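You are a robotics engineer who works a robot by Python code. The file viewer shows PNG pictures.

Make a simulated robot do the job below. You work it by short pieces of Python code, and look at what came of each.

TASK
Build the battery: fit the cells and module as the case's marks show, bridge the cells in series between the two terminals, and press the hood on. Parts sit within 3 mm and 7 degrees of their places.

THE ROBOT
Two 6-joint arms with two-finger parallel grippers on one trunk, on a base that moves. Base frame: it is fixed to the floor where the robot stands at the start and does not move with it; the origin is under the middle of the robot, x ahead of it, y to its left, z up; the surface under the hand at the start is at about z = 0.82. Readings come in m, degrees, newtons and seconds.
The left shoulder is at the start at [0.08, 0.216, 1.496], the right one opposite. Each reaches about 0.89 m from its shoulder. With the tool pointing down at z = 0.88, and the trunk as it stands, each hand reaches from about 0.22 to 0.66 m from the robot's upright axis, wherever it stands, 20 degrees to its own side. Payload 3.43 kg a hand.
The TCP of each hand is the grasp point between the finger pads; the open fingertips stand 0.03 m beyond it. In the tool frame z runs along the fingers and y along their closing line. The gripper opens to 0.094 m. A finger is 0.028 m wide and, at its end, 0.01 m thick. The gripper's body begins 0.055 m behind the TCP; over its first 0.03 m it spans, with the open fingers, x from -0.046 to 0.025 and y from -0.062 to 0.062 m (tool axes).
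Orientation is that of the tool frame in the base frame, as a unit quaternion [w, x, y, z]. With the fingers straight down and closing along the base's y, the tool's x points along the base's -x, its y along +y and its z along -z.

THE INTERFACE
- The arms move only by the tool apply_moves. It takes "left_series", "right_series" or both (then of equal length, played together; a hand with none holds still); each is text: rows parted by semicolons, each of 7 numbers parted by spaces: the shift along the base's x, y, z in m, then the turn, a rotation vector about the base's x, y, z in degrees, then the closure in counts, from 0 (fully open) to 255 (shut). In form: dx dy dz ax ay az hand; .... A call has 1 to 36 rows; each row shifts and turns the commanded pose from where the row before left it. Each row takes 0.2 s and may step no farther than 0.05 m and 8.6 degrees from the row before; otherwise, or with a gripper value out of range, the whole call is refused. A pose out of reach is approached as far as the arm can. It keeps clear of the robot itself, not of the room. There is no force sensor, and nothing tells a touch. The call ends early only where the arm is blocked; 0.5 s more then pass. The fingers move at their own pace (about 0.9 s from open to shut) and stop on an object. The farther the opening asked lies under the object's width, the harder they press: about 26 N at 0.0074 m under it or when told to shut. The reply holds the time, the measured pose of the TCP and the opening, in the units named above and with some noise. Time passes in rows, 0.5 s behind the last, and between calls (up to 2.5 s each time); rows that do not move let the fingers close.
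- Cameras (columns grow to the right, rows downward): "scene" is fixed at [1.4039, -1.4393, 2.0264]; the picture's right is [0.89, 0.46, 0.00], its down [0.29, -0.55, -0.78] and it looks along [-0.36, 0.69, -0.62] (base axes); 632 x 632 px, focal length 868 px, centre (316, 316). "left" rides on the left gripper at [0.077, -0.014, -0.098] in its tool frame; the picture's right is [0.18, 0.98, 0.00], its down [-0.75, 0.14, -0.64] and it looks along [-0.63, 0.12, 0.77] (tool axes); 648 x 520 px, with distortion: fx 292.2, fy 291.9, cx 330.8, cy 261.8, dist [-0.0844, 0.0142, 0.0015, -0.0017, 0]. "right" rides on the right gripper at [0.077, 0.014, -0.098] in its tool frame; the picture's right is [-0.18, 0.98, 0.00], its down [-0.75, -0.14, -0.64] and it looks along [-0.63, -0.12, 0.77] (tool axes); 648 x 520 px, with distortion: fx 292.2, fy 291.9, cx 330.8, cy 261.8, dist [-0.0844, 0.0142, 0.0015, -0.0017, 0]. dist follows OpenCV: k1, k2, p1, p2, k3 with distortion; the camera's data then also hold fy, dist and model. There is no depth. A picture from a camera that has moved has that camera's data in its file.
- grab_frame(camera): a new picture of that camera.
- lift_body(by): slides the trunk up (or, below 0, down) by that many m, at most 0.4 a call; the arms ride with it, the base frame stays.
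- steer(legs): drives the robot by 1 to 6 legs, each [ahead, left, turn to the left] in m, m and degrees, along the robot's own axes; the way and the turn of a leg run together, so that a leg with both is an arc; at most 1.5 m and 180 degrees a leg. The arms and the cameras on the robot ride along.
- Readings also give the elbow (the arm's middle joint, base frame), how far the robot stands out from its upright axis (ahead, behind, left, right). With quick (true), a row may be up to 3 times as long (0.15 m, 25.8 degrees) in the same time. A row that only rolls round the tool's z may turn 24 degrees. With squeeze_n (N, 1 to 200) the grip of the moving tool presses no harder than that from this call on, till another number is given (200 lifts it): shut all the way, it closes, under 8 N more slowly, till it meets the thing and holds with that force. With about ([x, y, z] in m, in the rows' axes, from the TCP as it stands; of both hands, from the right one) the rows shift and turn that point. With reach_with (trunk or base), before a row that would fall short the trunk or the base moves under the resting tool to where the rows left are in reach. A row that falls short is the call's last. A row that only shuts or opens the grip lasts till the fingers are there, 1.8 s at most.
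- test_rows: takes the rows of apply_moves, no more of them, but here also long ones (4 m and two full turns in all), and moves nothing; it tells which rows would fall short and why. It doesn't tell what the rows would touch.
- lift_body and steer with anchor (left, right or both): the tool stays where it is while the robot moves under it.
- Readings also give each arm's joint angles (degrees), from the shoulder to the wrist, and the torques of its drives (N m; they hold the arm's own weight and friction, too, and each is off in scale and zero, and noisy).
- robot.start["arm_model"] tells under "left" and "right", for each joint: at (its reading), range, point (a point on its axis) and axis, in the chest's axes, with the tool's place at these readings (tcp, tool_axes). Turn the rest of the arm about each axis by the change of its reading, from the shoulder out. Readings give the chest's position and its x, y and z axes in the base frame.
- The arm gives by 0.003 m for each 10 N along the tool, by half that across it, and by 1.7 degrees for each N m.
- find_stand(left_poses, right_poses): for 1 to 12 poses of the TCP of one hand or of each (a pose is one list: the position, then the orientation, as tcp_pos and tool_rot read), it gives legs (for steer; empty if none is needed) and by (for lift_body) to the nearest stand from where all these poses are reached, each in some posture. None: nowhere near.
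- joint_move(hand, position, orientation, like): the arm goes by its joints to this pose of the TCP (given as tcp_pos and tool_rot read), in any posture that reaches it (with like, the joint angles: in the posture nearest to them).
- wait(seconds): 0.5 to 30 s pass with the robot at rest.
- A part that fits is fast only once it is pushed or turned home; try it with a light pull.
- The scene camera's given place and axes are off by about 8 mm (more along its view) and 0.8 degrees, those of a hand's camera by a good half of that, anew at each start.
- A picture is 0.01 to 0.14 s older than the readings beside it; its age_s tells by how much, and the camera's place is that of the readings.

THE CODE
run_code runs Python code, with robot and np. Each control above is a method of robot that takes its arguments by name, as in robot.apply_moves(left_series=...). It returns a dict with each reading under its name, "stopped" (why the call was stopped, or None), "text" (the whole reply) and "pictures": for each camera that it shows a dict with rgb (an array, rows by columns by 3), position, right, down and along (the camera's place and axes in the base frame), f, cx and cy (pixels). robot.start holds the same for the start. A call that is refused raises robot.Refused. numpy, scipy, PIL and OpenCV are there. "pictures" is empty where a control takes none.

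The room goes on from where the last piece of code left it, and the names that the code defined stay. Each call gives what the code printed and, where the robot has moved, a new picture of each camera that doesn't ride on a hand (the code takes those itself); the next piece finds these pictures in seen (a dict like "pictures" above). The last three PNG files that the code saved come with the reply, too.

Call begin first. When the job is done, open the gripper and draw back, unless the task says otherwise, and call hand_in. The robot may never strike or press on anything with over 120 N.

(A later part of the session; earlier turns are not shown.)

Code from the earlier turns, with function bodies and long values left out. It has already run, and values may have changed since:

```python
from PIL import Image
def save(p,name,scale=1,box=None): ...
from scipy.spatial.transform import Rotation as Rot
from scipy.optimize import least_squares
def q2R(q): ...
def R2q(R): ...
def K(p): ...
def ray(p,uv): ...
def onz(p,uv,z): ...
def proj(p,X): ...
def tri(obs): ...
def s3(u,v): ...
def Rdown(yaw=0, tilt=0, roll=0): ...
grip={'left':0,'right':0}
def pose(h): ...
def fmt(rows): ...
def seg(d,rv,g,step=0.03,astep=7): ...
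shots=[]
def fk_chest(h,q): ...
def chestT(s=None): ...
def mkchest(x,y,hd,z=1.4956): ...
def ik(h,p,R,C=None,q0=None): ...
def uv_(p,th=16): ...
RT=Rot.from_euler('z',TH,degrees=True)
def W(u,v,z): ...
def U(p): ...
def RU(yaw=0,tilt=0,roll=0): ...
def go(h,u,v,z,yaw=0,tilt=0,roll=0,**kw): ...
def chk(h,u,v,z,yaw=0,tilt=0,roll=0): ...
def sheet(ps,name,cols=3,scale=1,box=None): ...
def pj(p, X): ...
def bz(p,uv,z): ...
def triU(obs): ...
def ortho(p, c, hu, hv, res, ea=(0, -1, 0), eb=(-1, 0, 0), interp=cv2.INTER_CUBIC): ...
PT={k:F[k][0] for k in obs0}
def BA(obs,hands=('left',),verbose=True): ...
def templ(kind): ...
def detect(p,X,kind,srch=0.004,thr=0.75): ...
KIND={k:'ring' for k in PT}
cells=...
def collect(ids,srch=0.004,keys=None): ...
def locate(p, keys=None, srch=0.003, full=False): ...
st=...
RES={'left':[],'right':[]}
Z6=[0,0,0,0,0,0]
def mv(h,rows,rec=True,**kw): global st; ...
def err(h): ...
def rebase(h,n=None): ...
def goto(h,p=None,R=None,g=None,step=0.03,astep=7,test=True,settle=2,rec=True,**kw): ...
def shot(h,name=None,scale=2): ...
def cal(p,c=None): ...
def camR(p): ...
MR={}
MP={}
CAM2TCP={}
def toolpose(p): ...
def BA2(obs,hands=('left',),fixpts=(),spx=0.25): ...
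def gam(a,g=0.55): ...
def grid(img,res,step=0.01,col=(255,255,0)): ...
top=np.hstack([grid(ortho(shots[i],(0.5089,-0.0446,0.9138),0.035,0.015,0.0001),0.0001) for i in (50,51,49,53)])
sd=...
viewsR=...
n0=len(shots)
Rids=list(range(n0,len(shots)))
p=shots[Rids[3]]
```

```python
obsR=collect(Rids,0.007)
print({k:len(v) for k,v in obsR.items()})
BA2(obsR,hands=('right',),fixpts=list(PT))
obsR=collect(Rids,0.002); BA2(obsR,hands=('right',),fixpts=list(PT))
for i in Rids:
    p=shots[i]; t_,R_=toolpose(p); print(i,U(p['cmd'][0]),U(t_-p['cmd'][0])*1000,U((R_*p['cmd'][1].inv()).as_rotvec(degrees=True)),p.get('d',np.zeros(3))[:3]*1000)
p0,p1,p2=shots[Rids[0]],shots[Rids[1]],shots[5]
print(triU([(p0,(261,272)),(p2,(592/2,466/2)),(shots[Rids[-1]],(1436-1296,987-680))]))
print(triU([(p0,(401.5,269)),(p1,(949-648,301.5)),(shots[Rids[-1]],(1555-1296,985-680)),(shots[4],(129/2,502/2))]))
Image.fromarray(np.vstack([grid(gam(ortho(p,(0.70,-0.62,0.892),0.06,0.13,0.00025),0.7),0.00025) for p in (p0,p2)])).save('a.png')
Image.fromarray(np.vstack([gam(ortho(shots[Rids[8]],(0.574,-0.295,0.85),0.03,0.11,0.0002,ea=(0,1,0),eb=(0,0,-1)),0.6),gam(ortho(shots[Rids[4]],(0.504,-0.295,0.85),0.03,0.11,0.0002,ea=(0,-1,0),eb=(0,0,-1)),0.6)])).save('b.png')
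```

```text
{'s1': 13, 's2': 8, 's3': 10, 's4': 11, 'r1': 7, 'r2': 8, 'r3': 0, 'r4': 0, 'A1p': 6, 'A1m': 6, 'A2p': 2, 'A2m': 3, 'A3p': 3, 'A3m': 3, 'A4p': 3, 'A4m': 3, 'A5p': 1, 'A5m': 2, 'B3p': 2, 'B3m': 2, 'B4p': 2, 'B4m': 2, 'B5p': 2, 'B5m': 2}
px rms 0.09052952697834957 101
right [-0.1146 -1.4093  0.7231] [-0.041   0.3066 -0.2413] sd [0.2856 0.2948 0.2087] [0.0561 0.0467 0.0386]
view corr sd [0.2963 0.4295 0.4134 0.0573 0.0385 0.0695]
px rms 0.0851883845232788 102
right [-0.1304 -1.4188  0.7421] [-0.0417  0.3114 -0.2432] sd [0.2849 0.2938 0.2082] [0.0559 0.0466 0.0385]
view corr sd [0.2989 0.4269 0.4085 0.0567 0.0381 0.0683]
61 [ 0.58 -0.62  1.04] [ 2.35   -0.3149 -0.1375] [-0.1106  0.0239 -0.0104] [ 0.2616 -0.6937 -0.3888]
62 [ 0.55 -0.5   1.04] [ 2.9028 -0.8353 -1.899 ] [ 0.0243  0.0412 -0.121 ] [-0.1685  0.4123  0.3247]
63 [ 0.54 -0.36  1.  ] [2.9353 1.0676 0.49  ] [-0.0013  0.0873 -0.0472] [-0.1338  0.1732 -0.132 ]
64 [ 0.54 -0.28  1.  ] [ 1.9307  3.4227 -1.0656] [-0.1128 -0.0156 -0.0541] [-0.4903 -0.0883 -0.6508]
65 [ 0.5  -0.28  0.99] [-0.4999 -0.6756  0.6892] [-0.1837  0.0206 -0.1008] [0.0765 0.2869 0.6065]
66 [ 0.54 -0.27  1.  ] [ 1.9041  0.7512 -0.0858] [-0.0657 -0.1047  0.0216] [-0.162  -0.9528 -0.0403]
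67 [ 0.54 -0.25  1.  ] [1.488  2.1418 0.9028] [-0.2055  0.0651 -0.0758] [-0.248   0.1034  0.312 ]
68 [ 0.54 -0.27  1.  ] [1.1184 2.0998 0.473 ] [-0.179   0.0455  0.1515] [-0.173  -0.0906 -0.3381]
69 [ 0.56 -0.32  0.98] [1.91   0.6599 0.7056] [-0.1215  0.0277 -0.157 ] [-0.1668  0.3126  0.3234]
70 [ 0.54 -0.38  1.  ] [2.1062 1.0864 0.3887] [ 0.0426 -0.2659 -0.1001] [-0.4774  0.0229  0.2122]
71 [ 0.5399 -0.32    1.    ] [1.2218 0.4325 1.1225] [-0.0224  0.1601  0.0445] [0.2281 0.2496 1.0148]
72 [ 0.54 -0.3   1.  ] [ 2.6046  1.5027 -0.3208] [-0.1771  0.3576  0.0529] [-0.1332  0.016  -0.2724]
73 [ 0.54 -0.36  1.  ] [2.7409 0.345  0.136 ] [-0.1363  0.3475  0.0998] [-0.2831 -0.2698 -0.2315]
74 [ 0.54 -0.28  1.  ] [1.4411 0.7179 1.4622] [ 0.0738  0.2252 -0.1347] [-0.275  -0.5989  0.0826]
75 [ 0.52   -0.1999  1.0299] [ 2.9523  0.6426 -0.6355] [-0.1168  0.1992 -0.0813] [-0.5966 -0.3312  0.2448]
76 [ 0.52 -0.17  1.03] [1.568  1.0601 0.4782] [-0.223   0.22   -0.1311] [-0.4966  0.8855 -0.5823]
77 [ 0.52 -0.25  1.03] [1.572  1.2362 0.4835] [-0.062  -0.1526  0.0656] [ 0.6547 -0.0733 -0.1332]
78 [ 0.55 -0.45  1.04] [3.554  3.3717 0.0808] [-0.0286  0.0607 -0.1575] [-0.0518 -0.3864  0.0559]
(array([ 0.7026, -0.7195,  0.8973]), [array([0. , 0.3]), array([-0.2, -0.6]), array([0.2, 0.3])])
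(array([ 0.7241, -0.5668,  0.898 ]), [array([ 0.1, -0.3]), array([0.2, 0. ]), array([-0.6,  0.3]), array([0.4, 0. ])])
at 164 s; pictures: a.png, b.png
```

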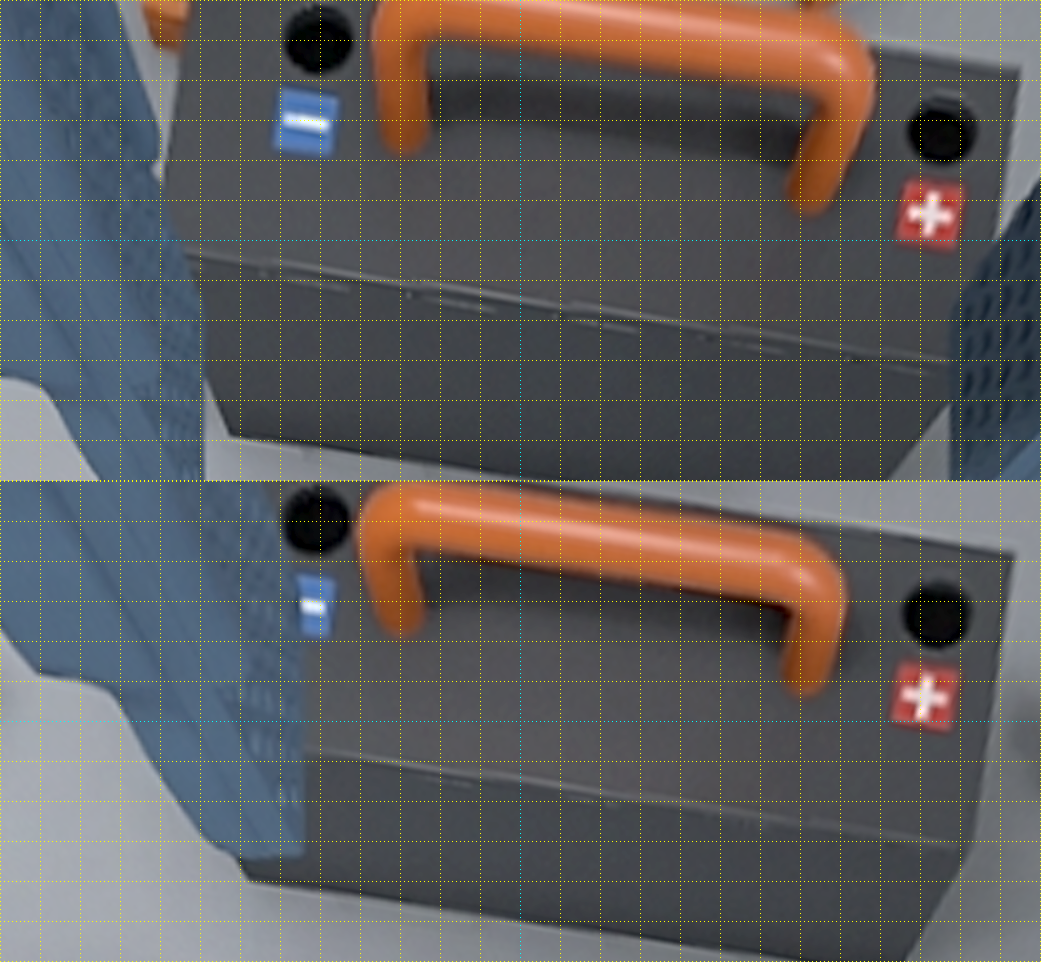

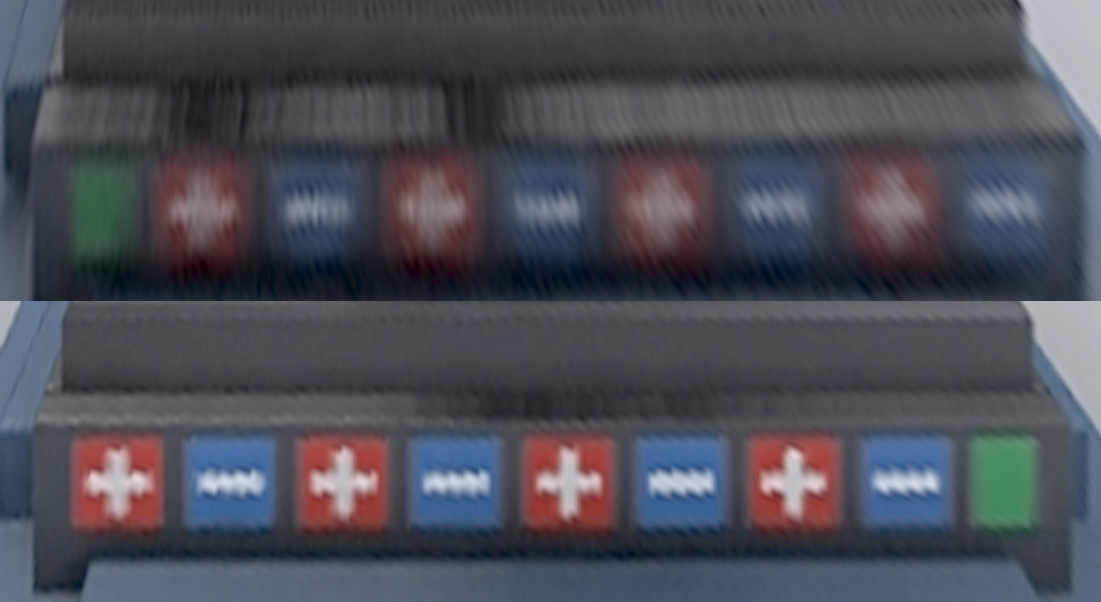

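```python
rebase('right')
go('right',0.56,-0.66,1.04)
def gcount(w): return int(round(np.clip(255*(1-w/0.094),0,255)))
def pnp(p,keys=None,srch=0.003,store=True,verbose=False,extra=None):
    # refine a shot's pose by landmarks, with the reading as prior
    p.pop('d',None)
    for it in range(2):
        ks=[];uv=[]
        for k in (keys or PT):
            d=detect(p,PT[k],KIND[k],srch if it==0 else 0.0015,0.65 if KIND[k]=='ring' else 0.78)
            if d is not None: ks.append(k); uv.append(d)
        if not ks: return 0,None
        X=np.array([PT[k] for k in ks]); uv=np.array(uv)
        def f(x):
            p['d']=x; return np.r_[(pj(p,X).reshape(-1,2)-uv).ravel()/0.15,x/np.array([0.0006]*3+[0.0013]*3)]
        s=least_squares(f,p.get('d',np.zeros(6)),x_scale=0.001,loss='soft_l1',f_scale=2); f(s.x)
    if verbose: print(ks)
    return len(ks),round(float(0.15*np.sqrt(np.mean(s.fun[:-6]**2))),2)
def tp(p):
    t,R=toolpose(p); return U(t),U((R*p['cmd'][1].inv()).as_rotvec(degrees=True))
CELL={k:(PT[k+'p']+PT[k+'m'])/2 for k in cells}
c=CELL['A1']
go('left',c[0],c[1]-0.004,1.02,90)
go('left',c[0],c[1]-0.004,0.965,90,g=gcount(0.078),settle=4)
p=shot('left','a.png'); print(pnp(p,verbose=True),tp(p),err('left'),st['left_opening'])
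```

```text
rebase right [ 1.8248  1.4113  0.6589 -0.0483  0.0525 -0.0293] sd [0.9038 1.1713 0.8068 0.1119 0.1519 0.0799]
['s2', 's4', 'r1', 'r2', 'A2p', 'A2m']
(6, 0.11) (array([ 0.5066, -0.0986,  0.9639]), array([-0.1228, -0.3088,  0.0483])) [-2.4379 -0.7287 -0.3925 -0.0448 -0.3211  0.0392] 0.0779
at 171 s; pictures: scene, a.png
```

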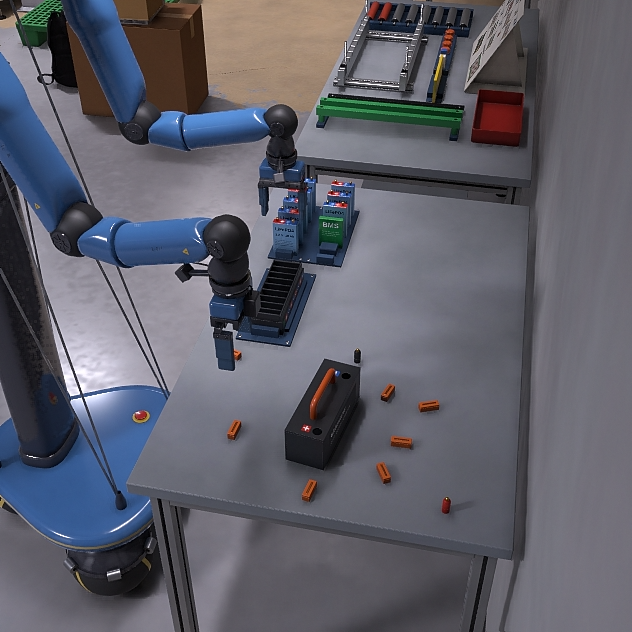

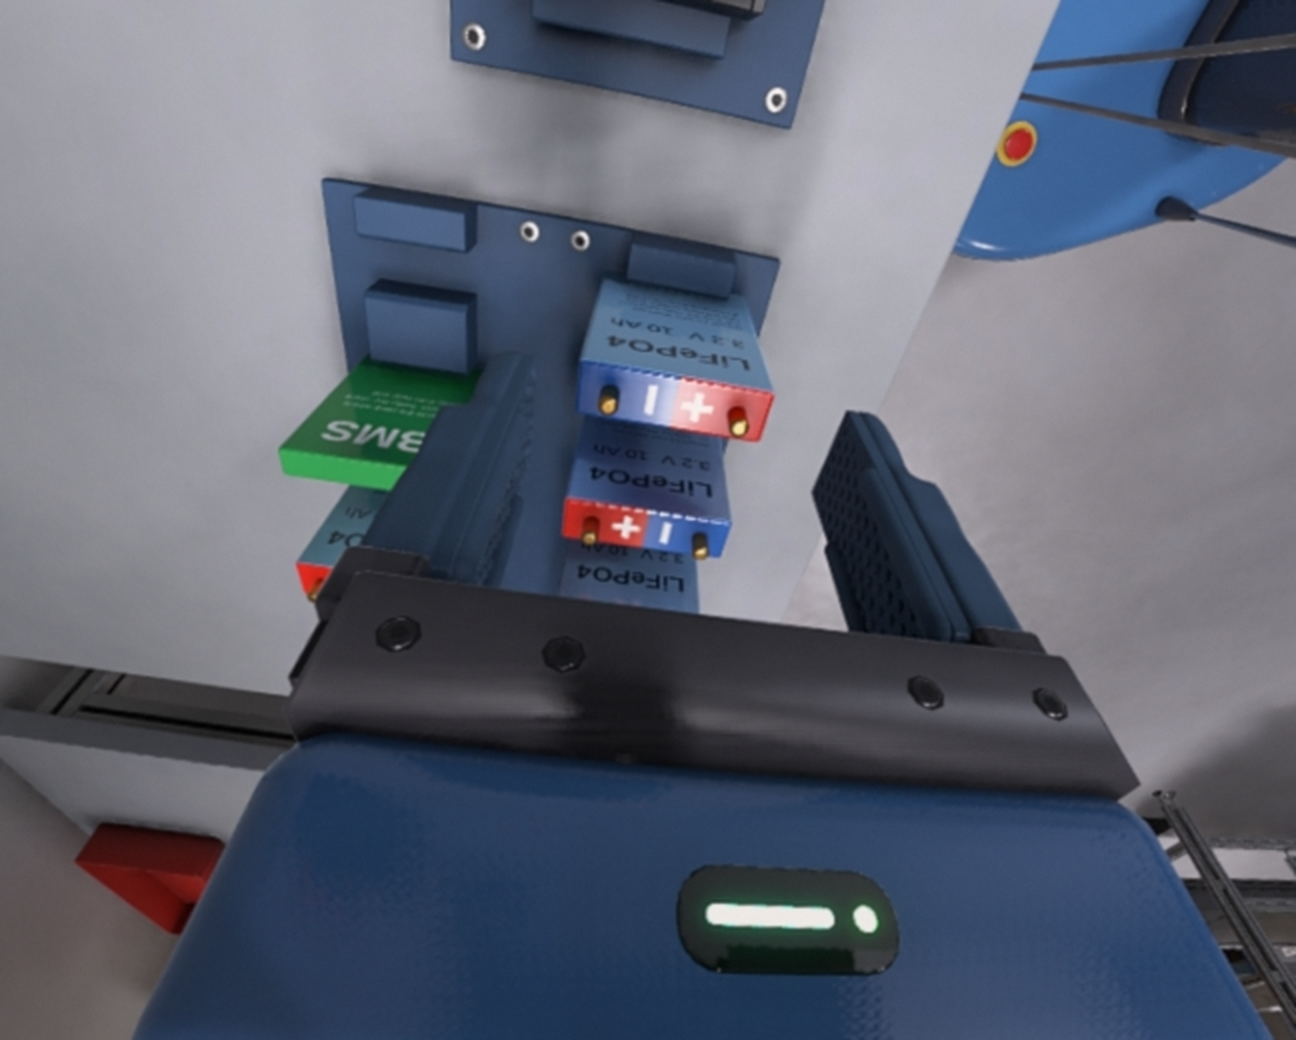

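```python
def nudge(h,d,rv=(0,0,0),settle=3,g=None,step=0.02,**kw):
    g=grip[h] if g is None else g
    mv(h,seg(RT.apply(d),RT.apply(rv),g,step)+[Z6+[g]]*settle,rec=False,**kw)
    if st['stopped']: raise RuntimeError(st['stopped'])
def servo(h,target,Rt,tol=0.0004,n=4,loc=None,name=None,zt=0.0008):
    for it in range(n):
        p=shot(h,name); q=(loc or pnp)(p); t,R=toolpose(p); e=np.array(target)-U(t); ea=U((Rt*R.inv()).as_rotvec(degrees=True))
        print('  servo',q,'err mm',np.round(e*1000,2),'deg',np.round(ea,2))
        if np.abs(e[:2]).max()<tol and abs(e[2])<zt and np.abs(ea).max()<0.25 or it==n-1: return p
        assert np.abs(e).max()<0.006
        nudge(h,e,ea*(np.abs(ea)>0.12))
go('left',c[0]+0.002,c[1]-0.004,0.917,90,settle=4)
p=servo('left',(c[0],c[1]-0.004,0.916),RU(90),name='a.png')
```

```text
goto err [-3.185   2.5618 -0.2925 -0.0448 -0.3211  0.0392]
  servo (6, 0.13) err mm [ 0.93 -1.56 -0.32] deg [0.11 0.32 0.04]
  servo (6, 0.18) err mm [-1.09  0.47  0.13] deg [-0.32 -0.32 -0.01]
  servo (6, 0.17) err mm [-0.47  0.36  0.04] deg [ 0.18 -0.21  0.03]
  servo (6, 0.16) err mm [-0.83  0.45 -0.41] deg [ 0.03  0.22 -0.  ]
at 175 s; pictures: scene, a.png
```

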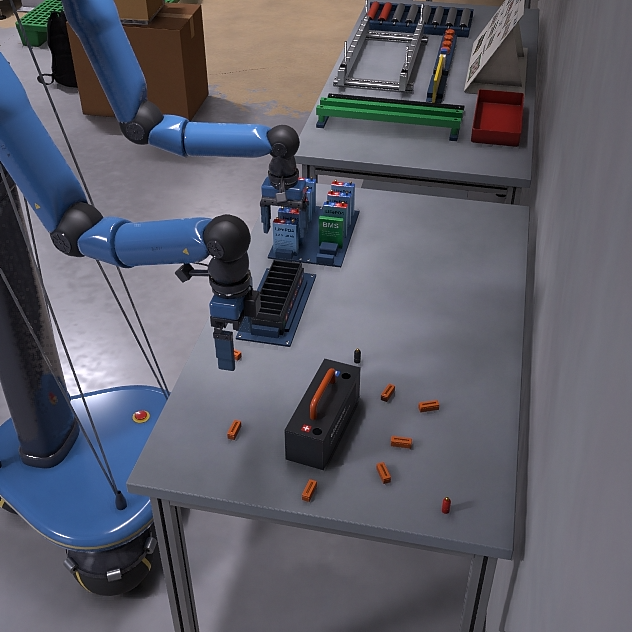

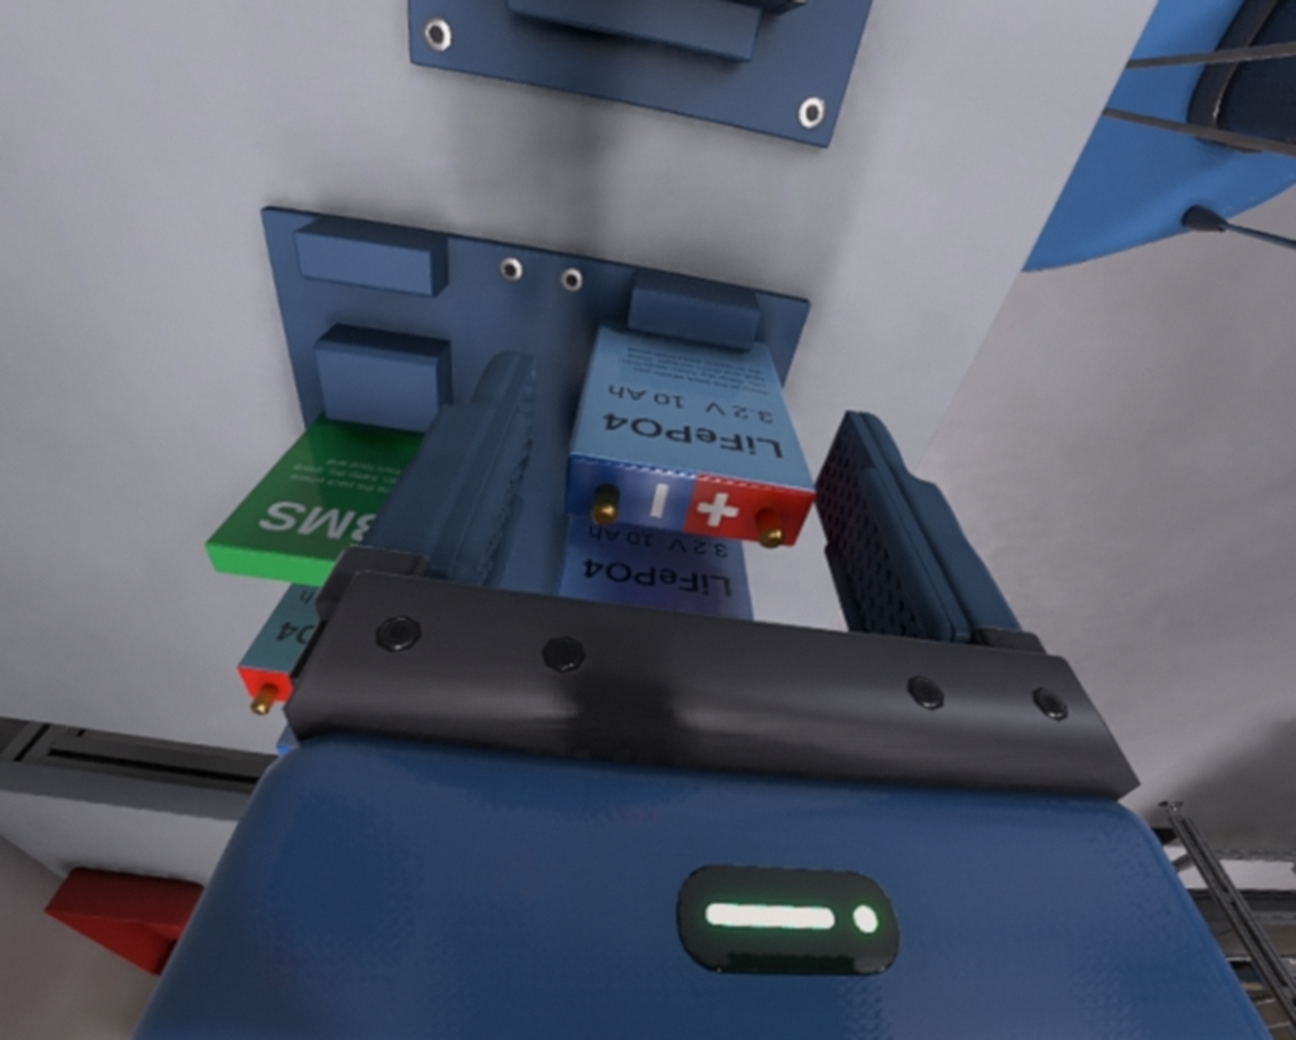

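```python
def setgrip(h,g,**kw):
    mv(h,[Z6+[g]],rec=False,**kw); mv(h,[Z6+[g]]*2,rec=False); return st[h+'_opening']
print(setgrip('left',255,squeeze_n=30))
p1=shot('left'); print(pnp(p1,keys=['s2','s4','r1','r2']),tp(p1))
def marks_in_hand(p,guess):
    # guess: top centre of the cell in table axes; returns marks' pixel places
    out={}
    for kind in('plus','minus'):
        for s in (1,-1):
            d=detect(p,np.array(guess)+[s*0.0069,0,0],kind,0.003,0.7)
            if d is not None: out[kind,s]=d
    return out
print(marks_in_hand(p,c),marks_in_hand(p1,c))
nudge('left',(0,0,0.03),step=0.01,settle=0); nudge('left',(0,0,0.083),step=0.025,settle=3)
p2=shot('left','a.png'); print(pnp(p2),tp(p2),st['left_opening'],st['left_joint torques'])
print(marks_in_hand(p2,tp(p2)[0]+(c-tp(p1)[0])))
```

```text
0.0615
(4, 0.09) (array([ 0.51 , -0.099,  0.916]), array([0.0391, 0.0641, 0.0082]))
{('plus', -1): array([358.366 , 254.4905]), ('minus', 1): array([328.9661, 250.5414]), ('minus', -1): array([358.3717, 254.553 ])} {('plus', -1): array([356.5433, 254.8652]), ('minus', 1): array([327.219 , 250.8975])}
(7, 0.11) (array([ 0.5115, -0.0993,  1.0282]), array([-0.0727,  0.0282,  0.07  ])) 0.0615 [-0.3, 12.13, 0.38, 8.54, 0.02, 0.19, -0.04]
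{('plus', -1): array([356.6603, 254.8634]), ('minus', 1): array([327.4308, 250.8078])}
at 179 s; pictures: scene, a.png
```

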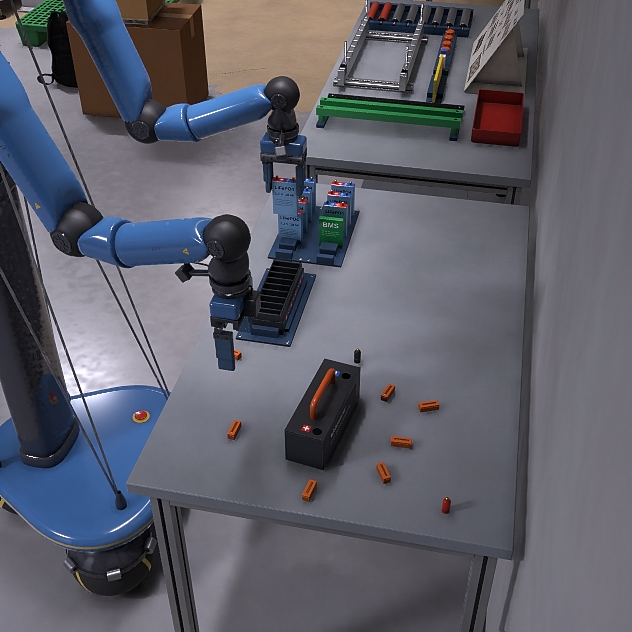

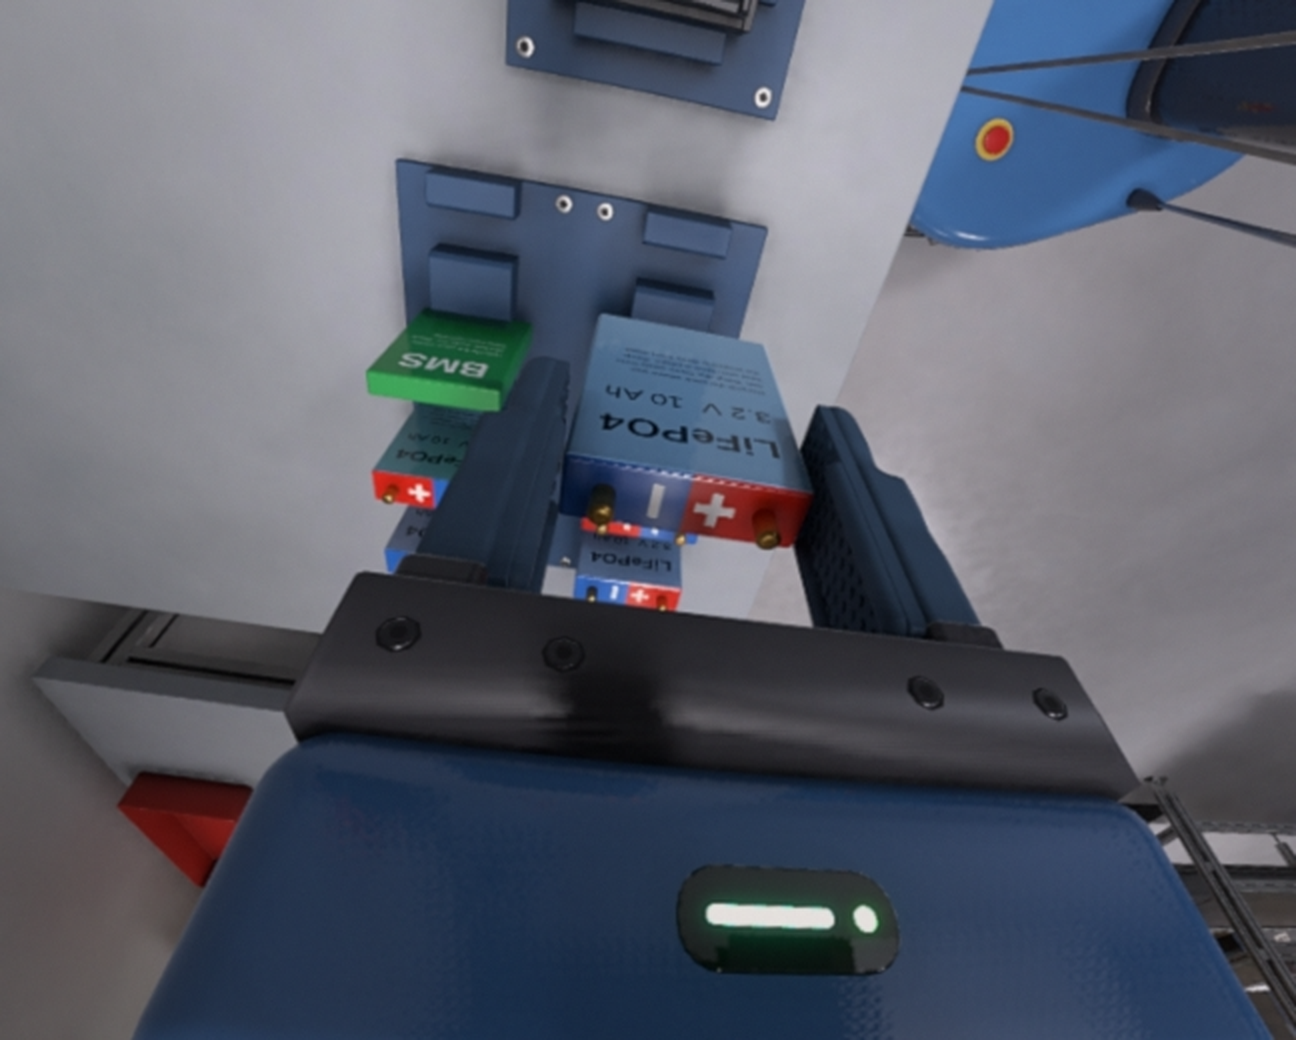

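```python
def tool2U(p,X):
    t,R=toolpose(p); return U(t+R.apply(X))
def orthoT(p,c,hu,hv,res,ea=(0,1,0),eb=(0,0,1)):
    t,R=toolpose(p); return ortho(p,U(t+R.apply(c)),hu,hv,res,U(R.apply(ea)),U(R.apply(eb)))
Image.fromarray(np.vstack([grid(gam(orthoT(q,(0.014,0,0.01),0.035,0.065,0.0001),0.6),0.0001) for q in (p2,shots[60])])).save('a.png')
Image.fromarray(grid(gam(orthoT(p2,(0.0044-0.0088+0.0088-0.0044+0.0044,0,0.045),0.055,0.045,0.00015),0.8),0.00015)).save('b.png')
```

```text
at 179 s; pictures: a.png, b.png
```

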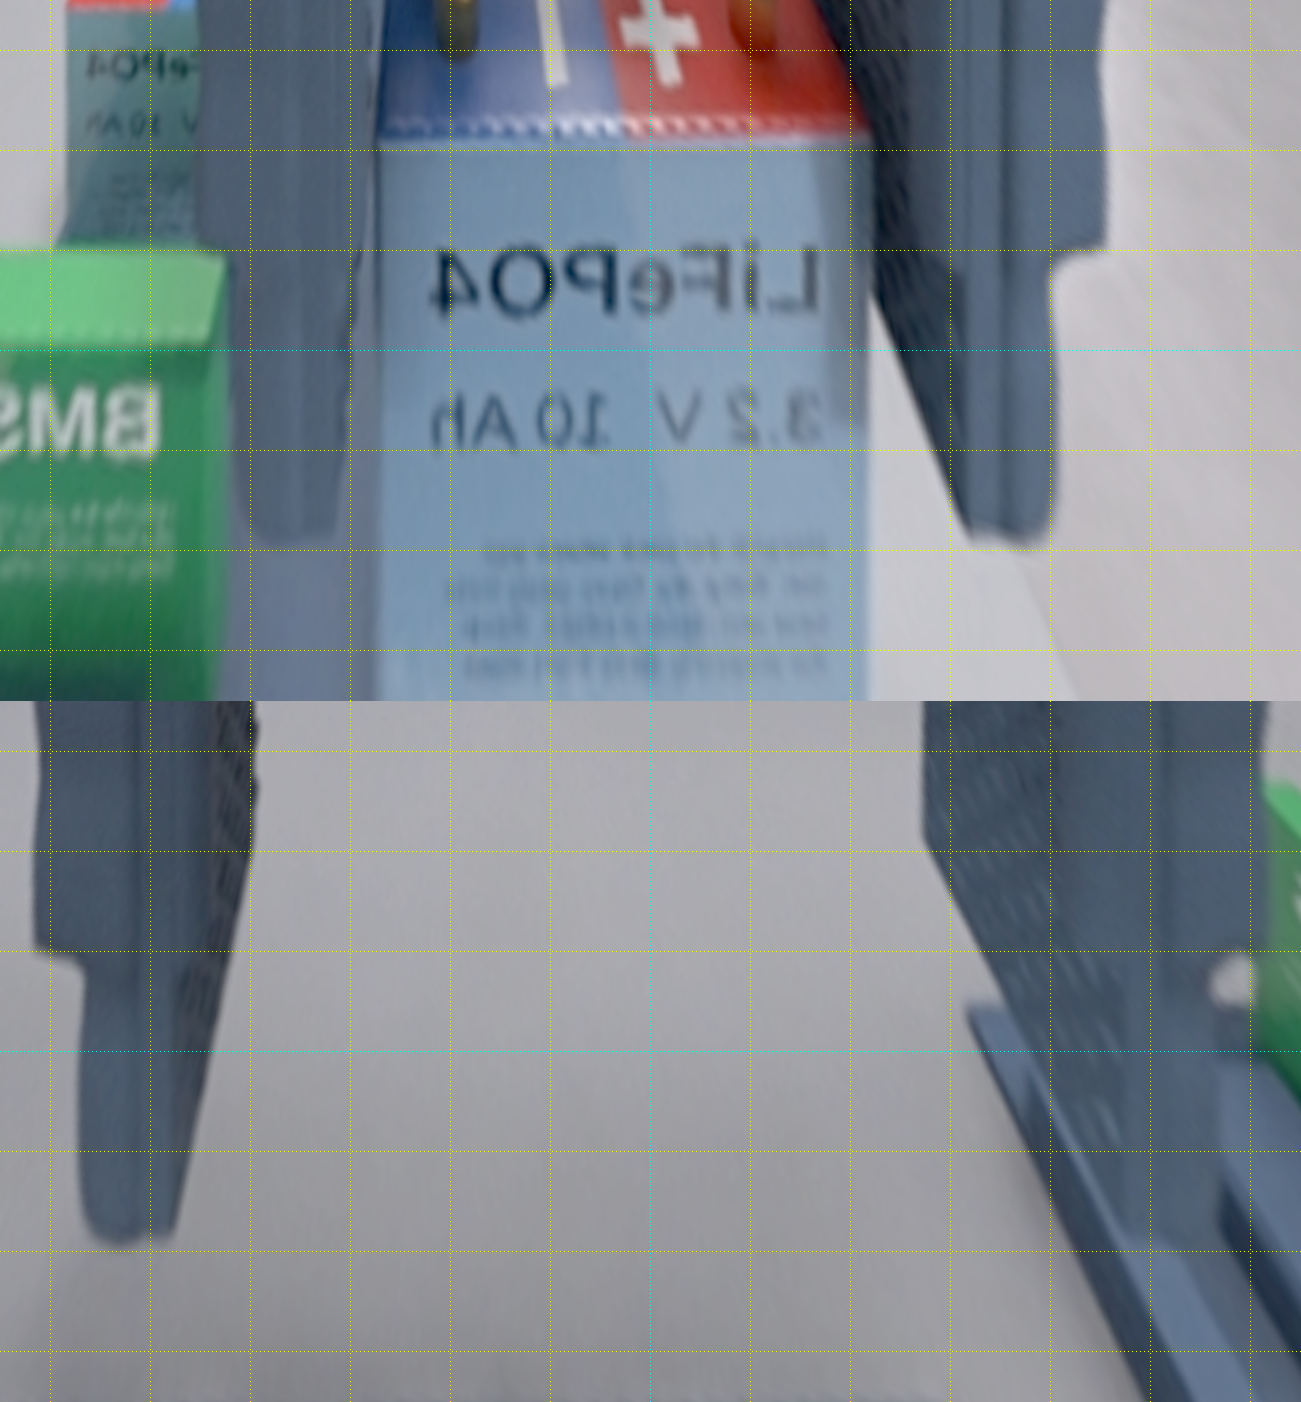

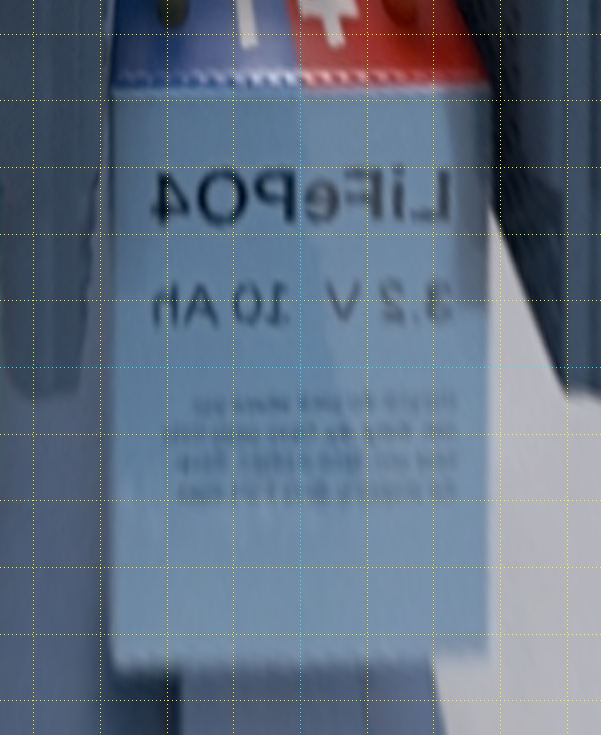

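```python
ims=[]
for w in (0.03,0.012,0):
    print(setgrip('right',gcount(w))); q=shot('right'); ims.append(grid(gam(orthoT(q,(0.014,0,0.0),0.04,0.03,0.0001),0.6),0.0001))
    if w==0.03: save(q,'b.png',5,(200,150,460,360))
Image.fromarray(np.hstack(ims)).save('a.png')
setgrip('right',0)
save(gam(p2['rgb'],0.7),'c.png',6,(220,150,460,330))
```

```text
0.0299
0.0121
0.0
at 185 s; pictures: scene, b.png, a.png, c.png
```

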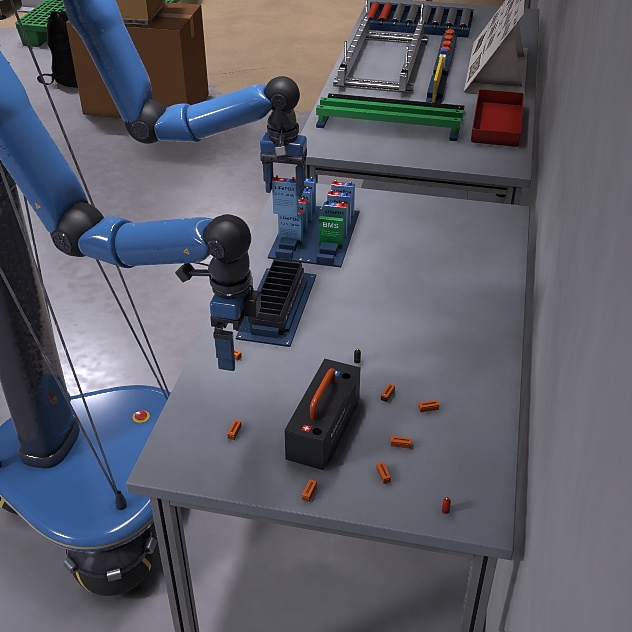

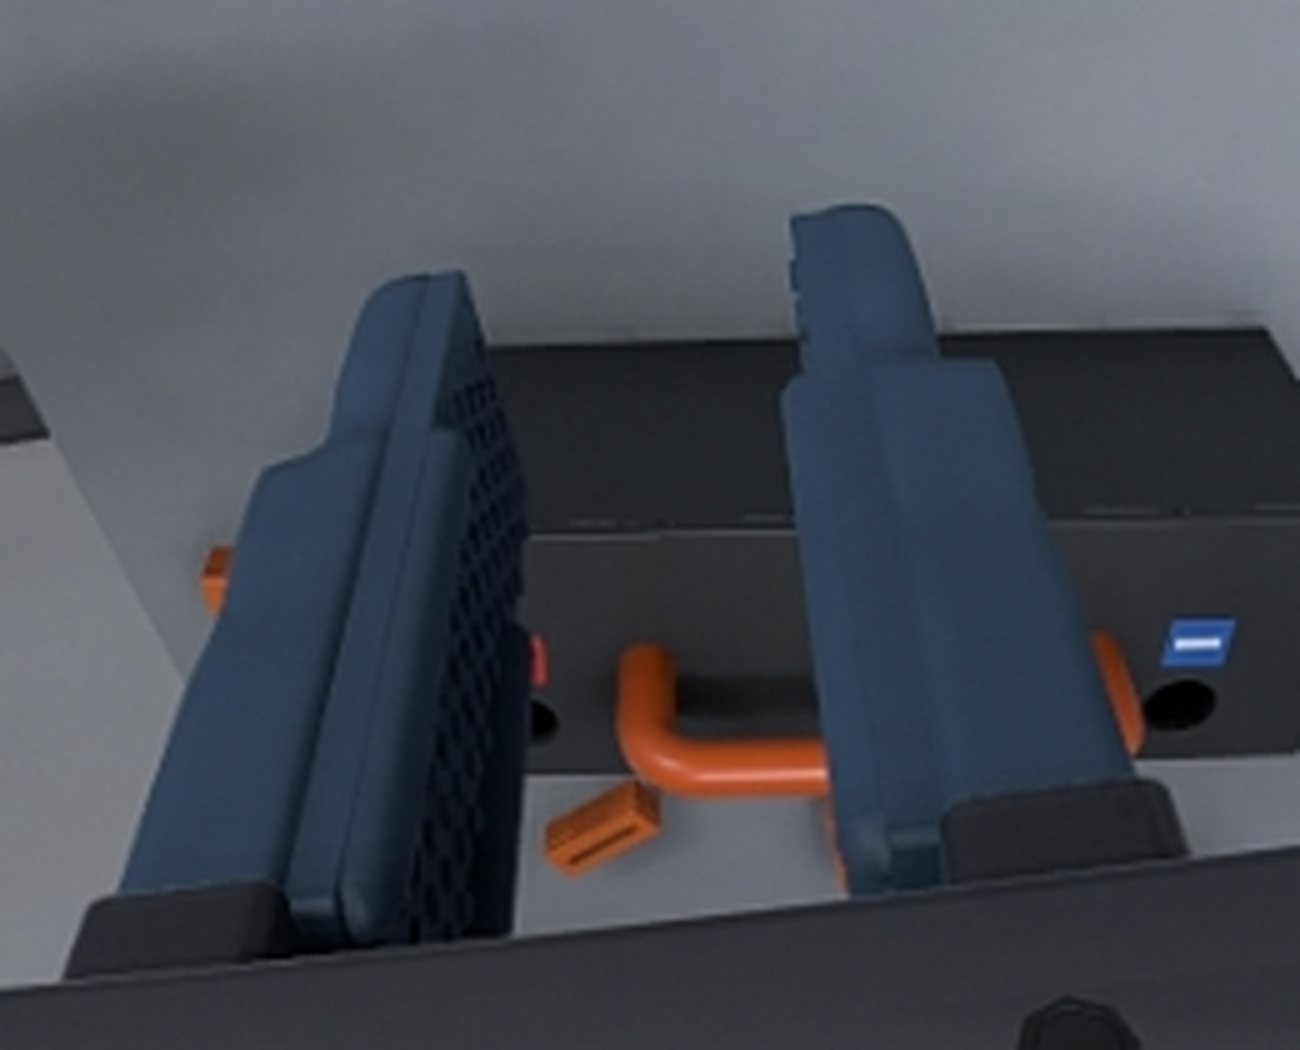

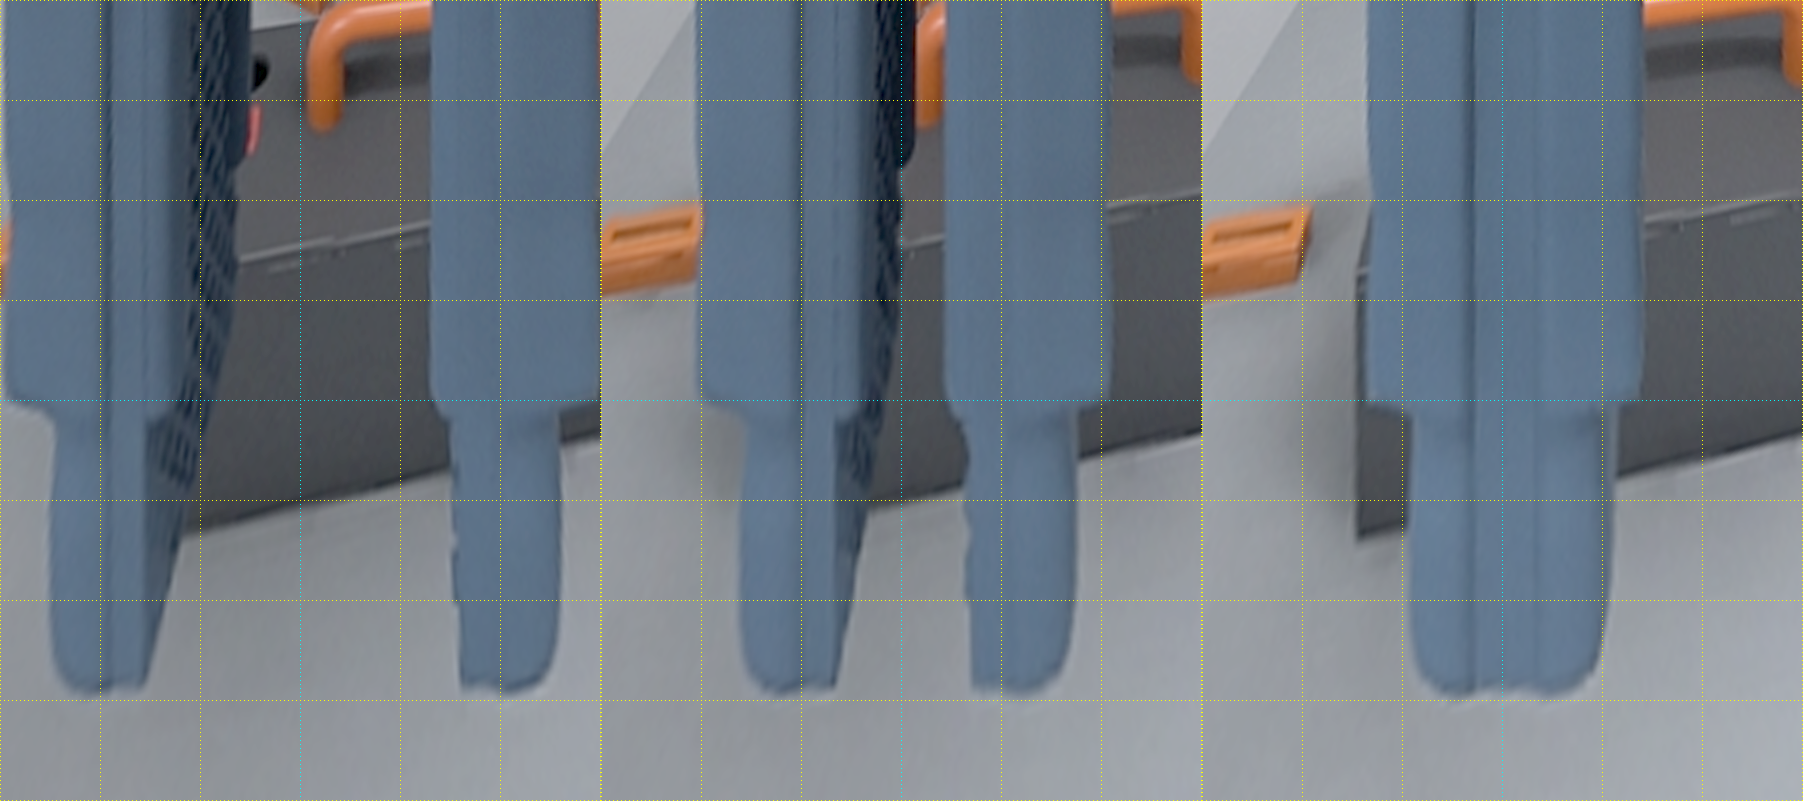

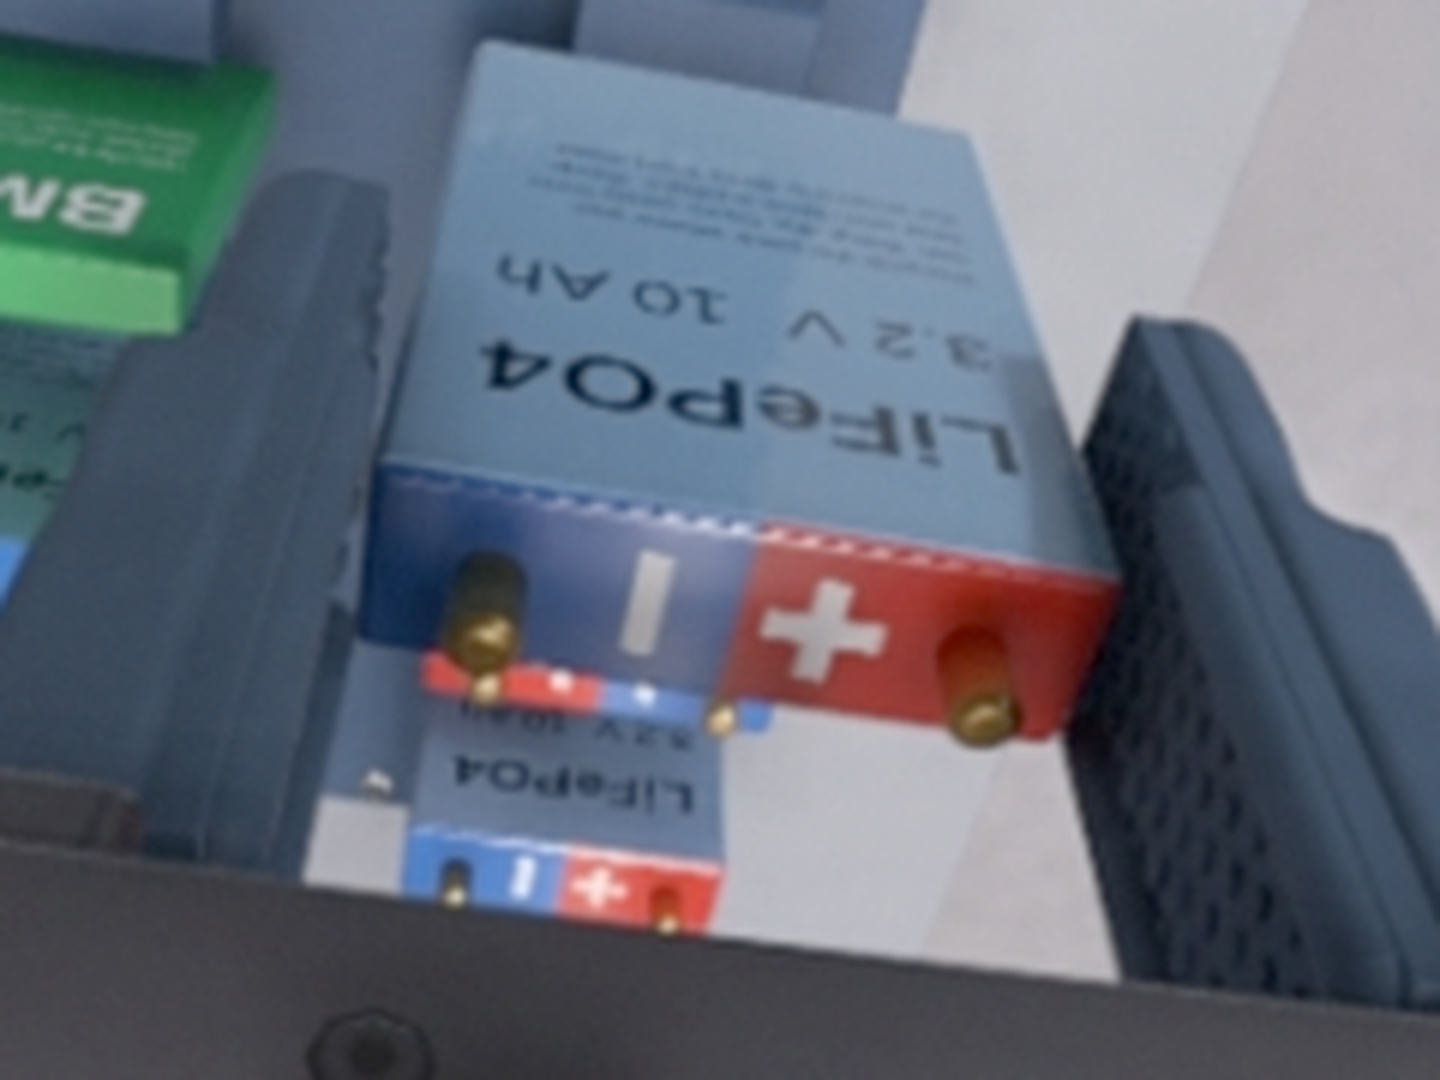

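```python
RK=['s2','s4','r1','r2']
t1=tp(p1)[0]
nudge('left',(0,0,-0.085),step=0.02)
p=servo('left',t1+[0,0,0.027],RU(90),loc=lambda p:pnp(p,keys=RK),tol=0.0006,n=3)
nudge('left',(0,0,-0.014),step=0.005); p=shot('left'); print(pnp(p,keys=RK),tp(p)[0]-t1,marks_in_hand(p,tp(p)[0]+c-t1),st['left_joint torques'])
nudge('left',(0,0,t1[2]-tp(p)[0][2]),step=0.005); p=shot('left','a.png'); print(pnp(p,keys=RK),tp(p)[0]-t1,marks_in_hand(p,tp(p)[0]+c-t1),st['left_joint torques'])
```

```text
servo (4, 0.07) err mm [-1.26 -1.28 -0.51] deg [0.16 0.2  0.  ]
  servo (4, 0.06) err mm [ 0.25  0.05 -0.23] deg [0.17 0.22 0.01]
(4, 0.06) [-0.0007 -0.001   0.0121] {('plus', -1): array([356.5758, 254.7474]), ('minus', 1): array([327.3161, 250.6951])} [-0.48, 11.2, 0.42, 9.21, 0.06, 0.06, -0.05]
(4, 0.09) [-0.0007 -0.0013  0.002 ] {('plus', -1): array([356.5409, 254.7015]), ('minus', 1): array([327.3621, 250.4727])} [-0.39, 11.12, 0.39, 9.01, 0.04, 0.11, -0.05]
at 190 s; pictures: scene, a.png
```

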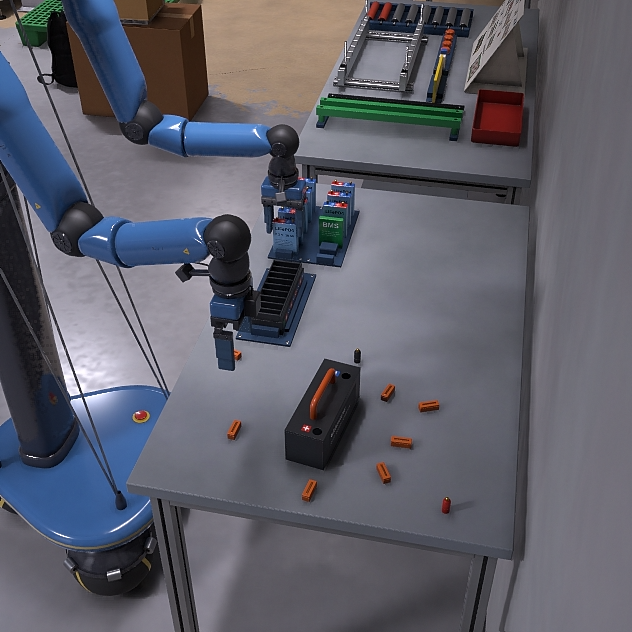

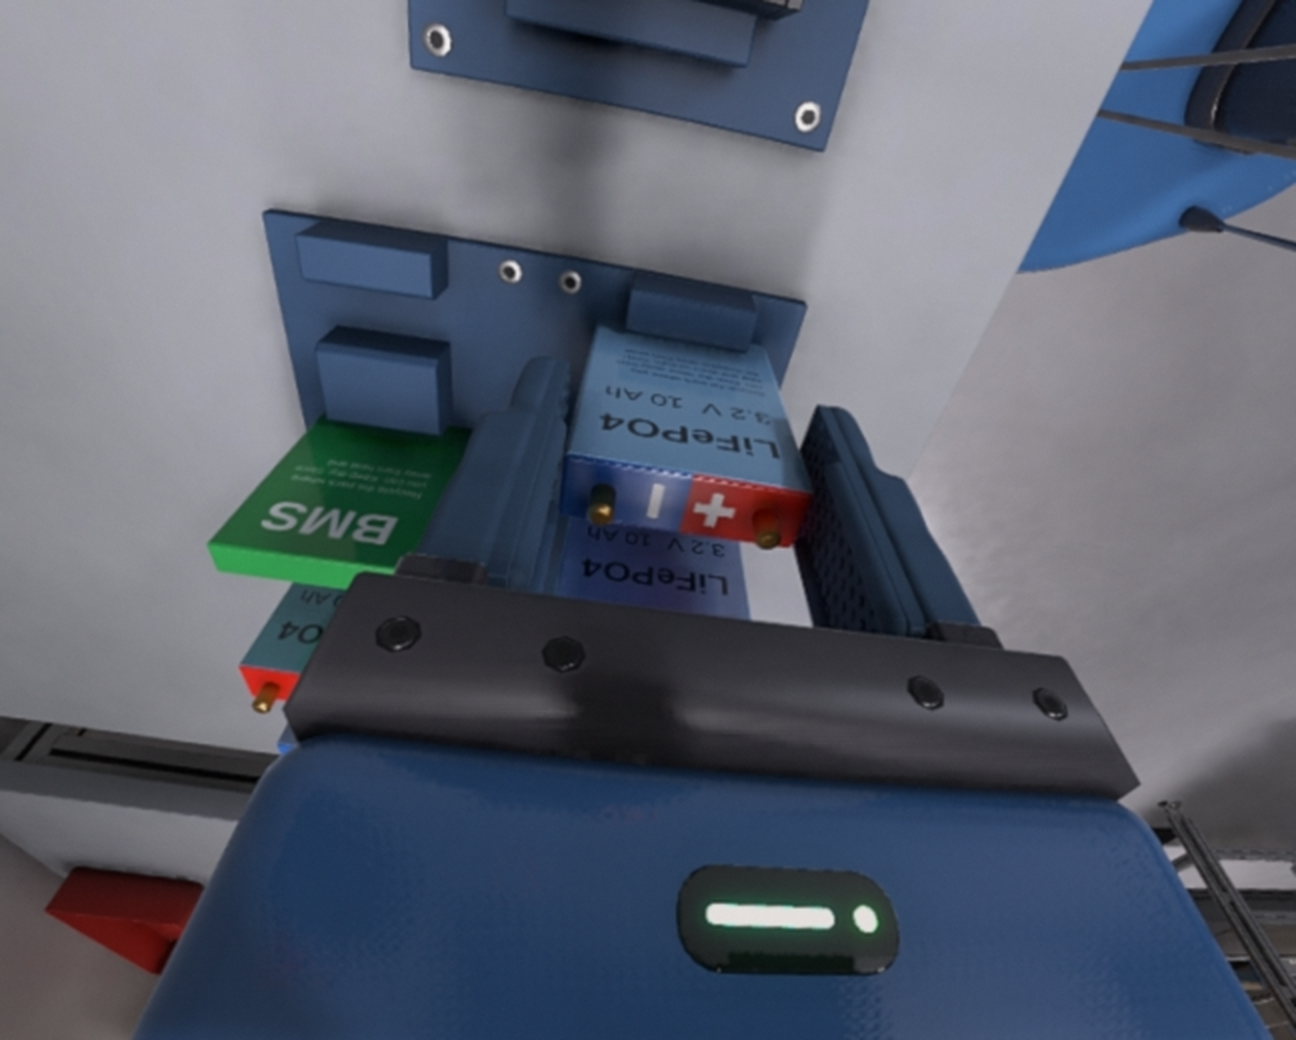

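```python
nudge('left',(0.0005,0.001,-0.002)); print(setgrip('left',gcount(0.075)))
p=shot('left'); print(pnp(p,keys=RK),tp(p)[0])
for k,d in marks_in_hand(p,c).items(): print(k,bz(p,d,0.9138))
nudge('left',(0,0,0.007)); print(setgrip('left',255))
p1=shot('left','a.png'); print(pnp(p1,keys=RK),tp(p1))
for k,d in marks_in_hand(p1,c).items(): print(k,bz(p1,d,0.9138))
```

```text
0.0747
(4, 0.07) [ 0.5087 -0.1002  0.9156]
('plus', -1) [ 0.5023 -0.095   0.9138]
('minus', 1) [ 0.5162 -0.0948  0.9138]
0.0574
(4, 0.09) (array([ 0.5086, -0.0995,  0.9224]), array([-0.1982, -0.0703, -0.0248]))
('plus', -1) [ 0.5017 -0.0951  0.9138]
('minus', 1) [ 0.5156 -0.095   0.9138]
at 195 s; pictures: scene, a.png
```

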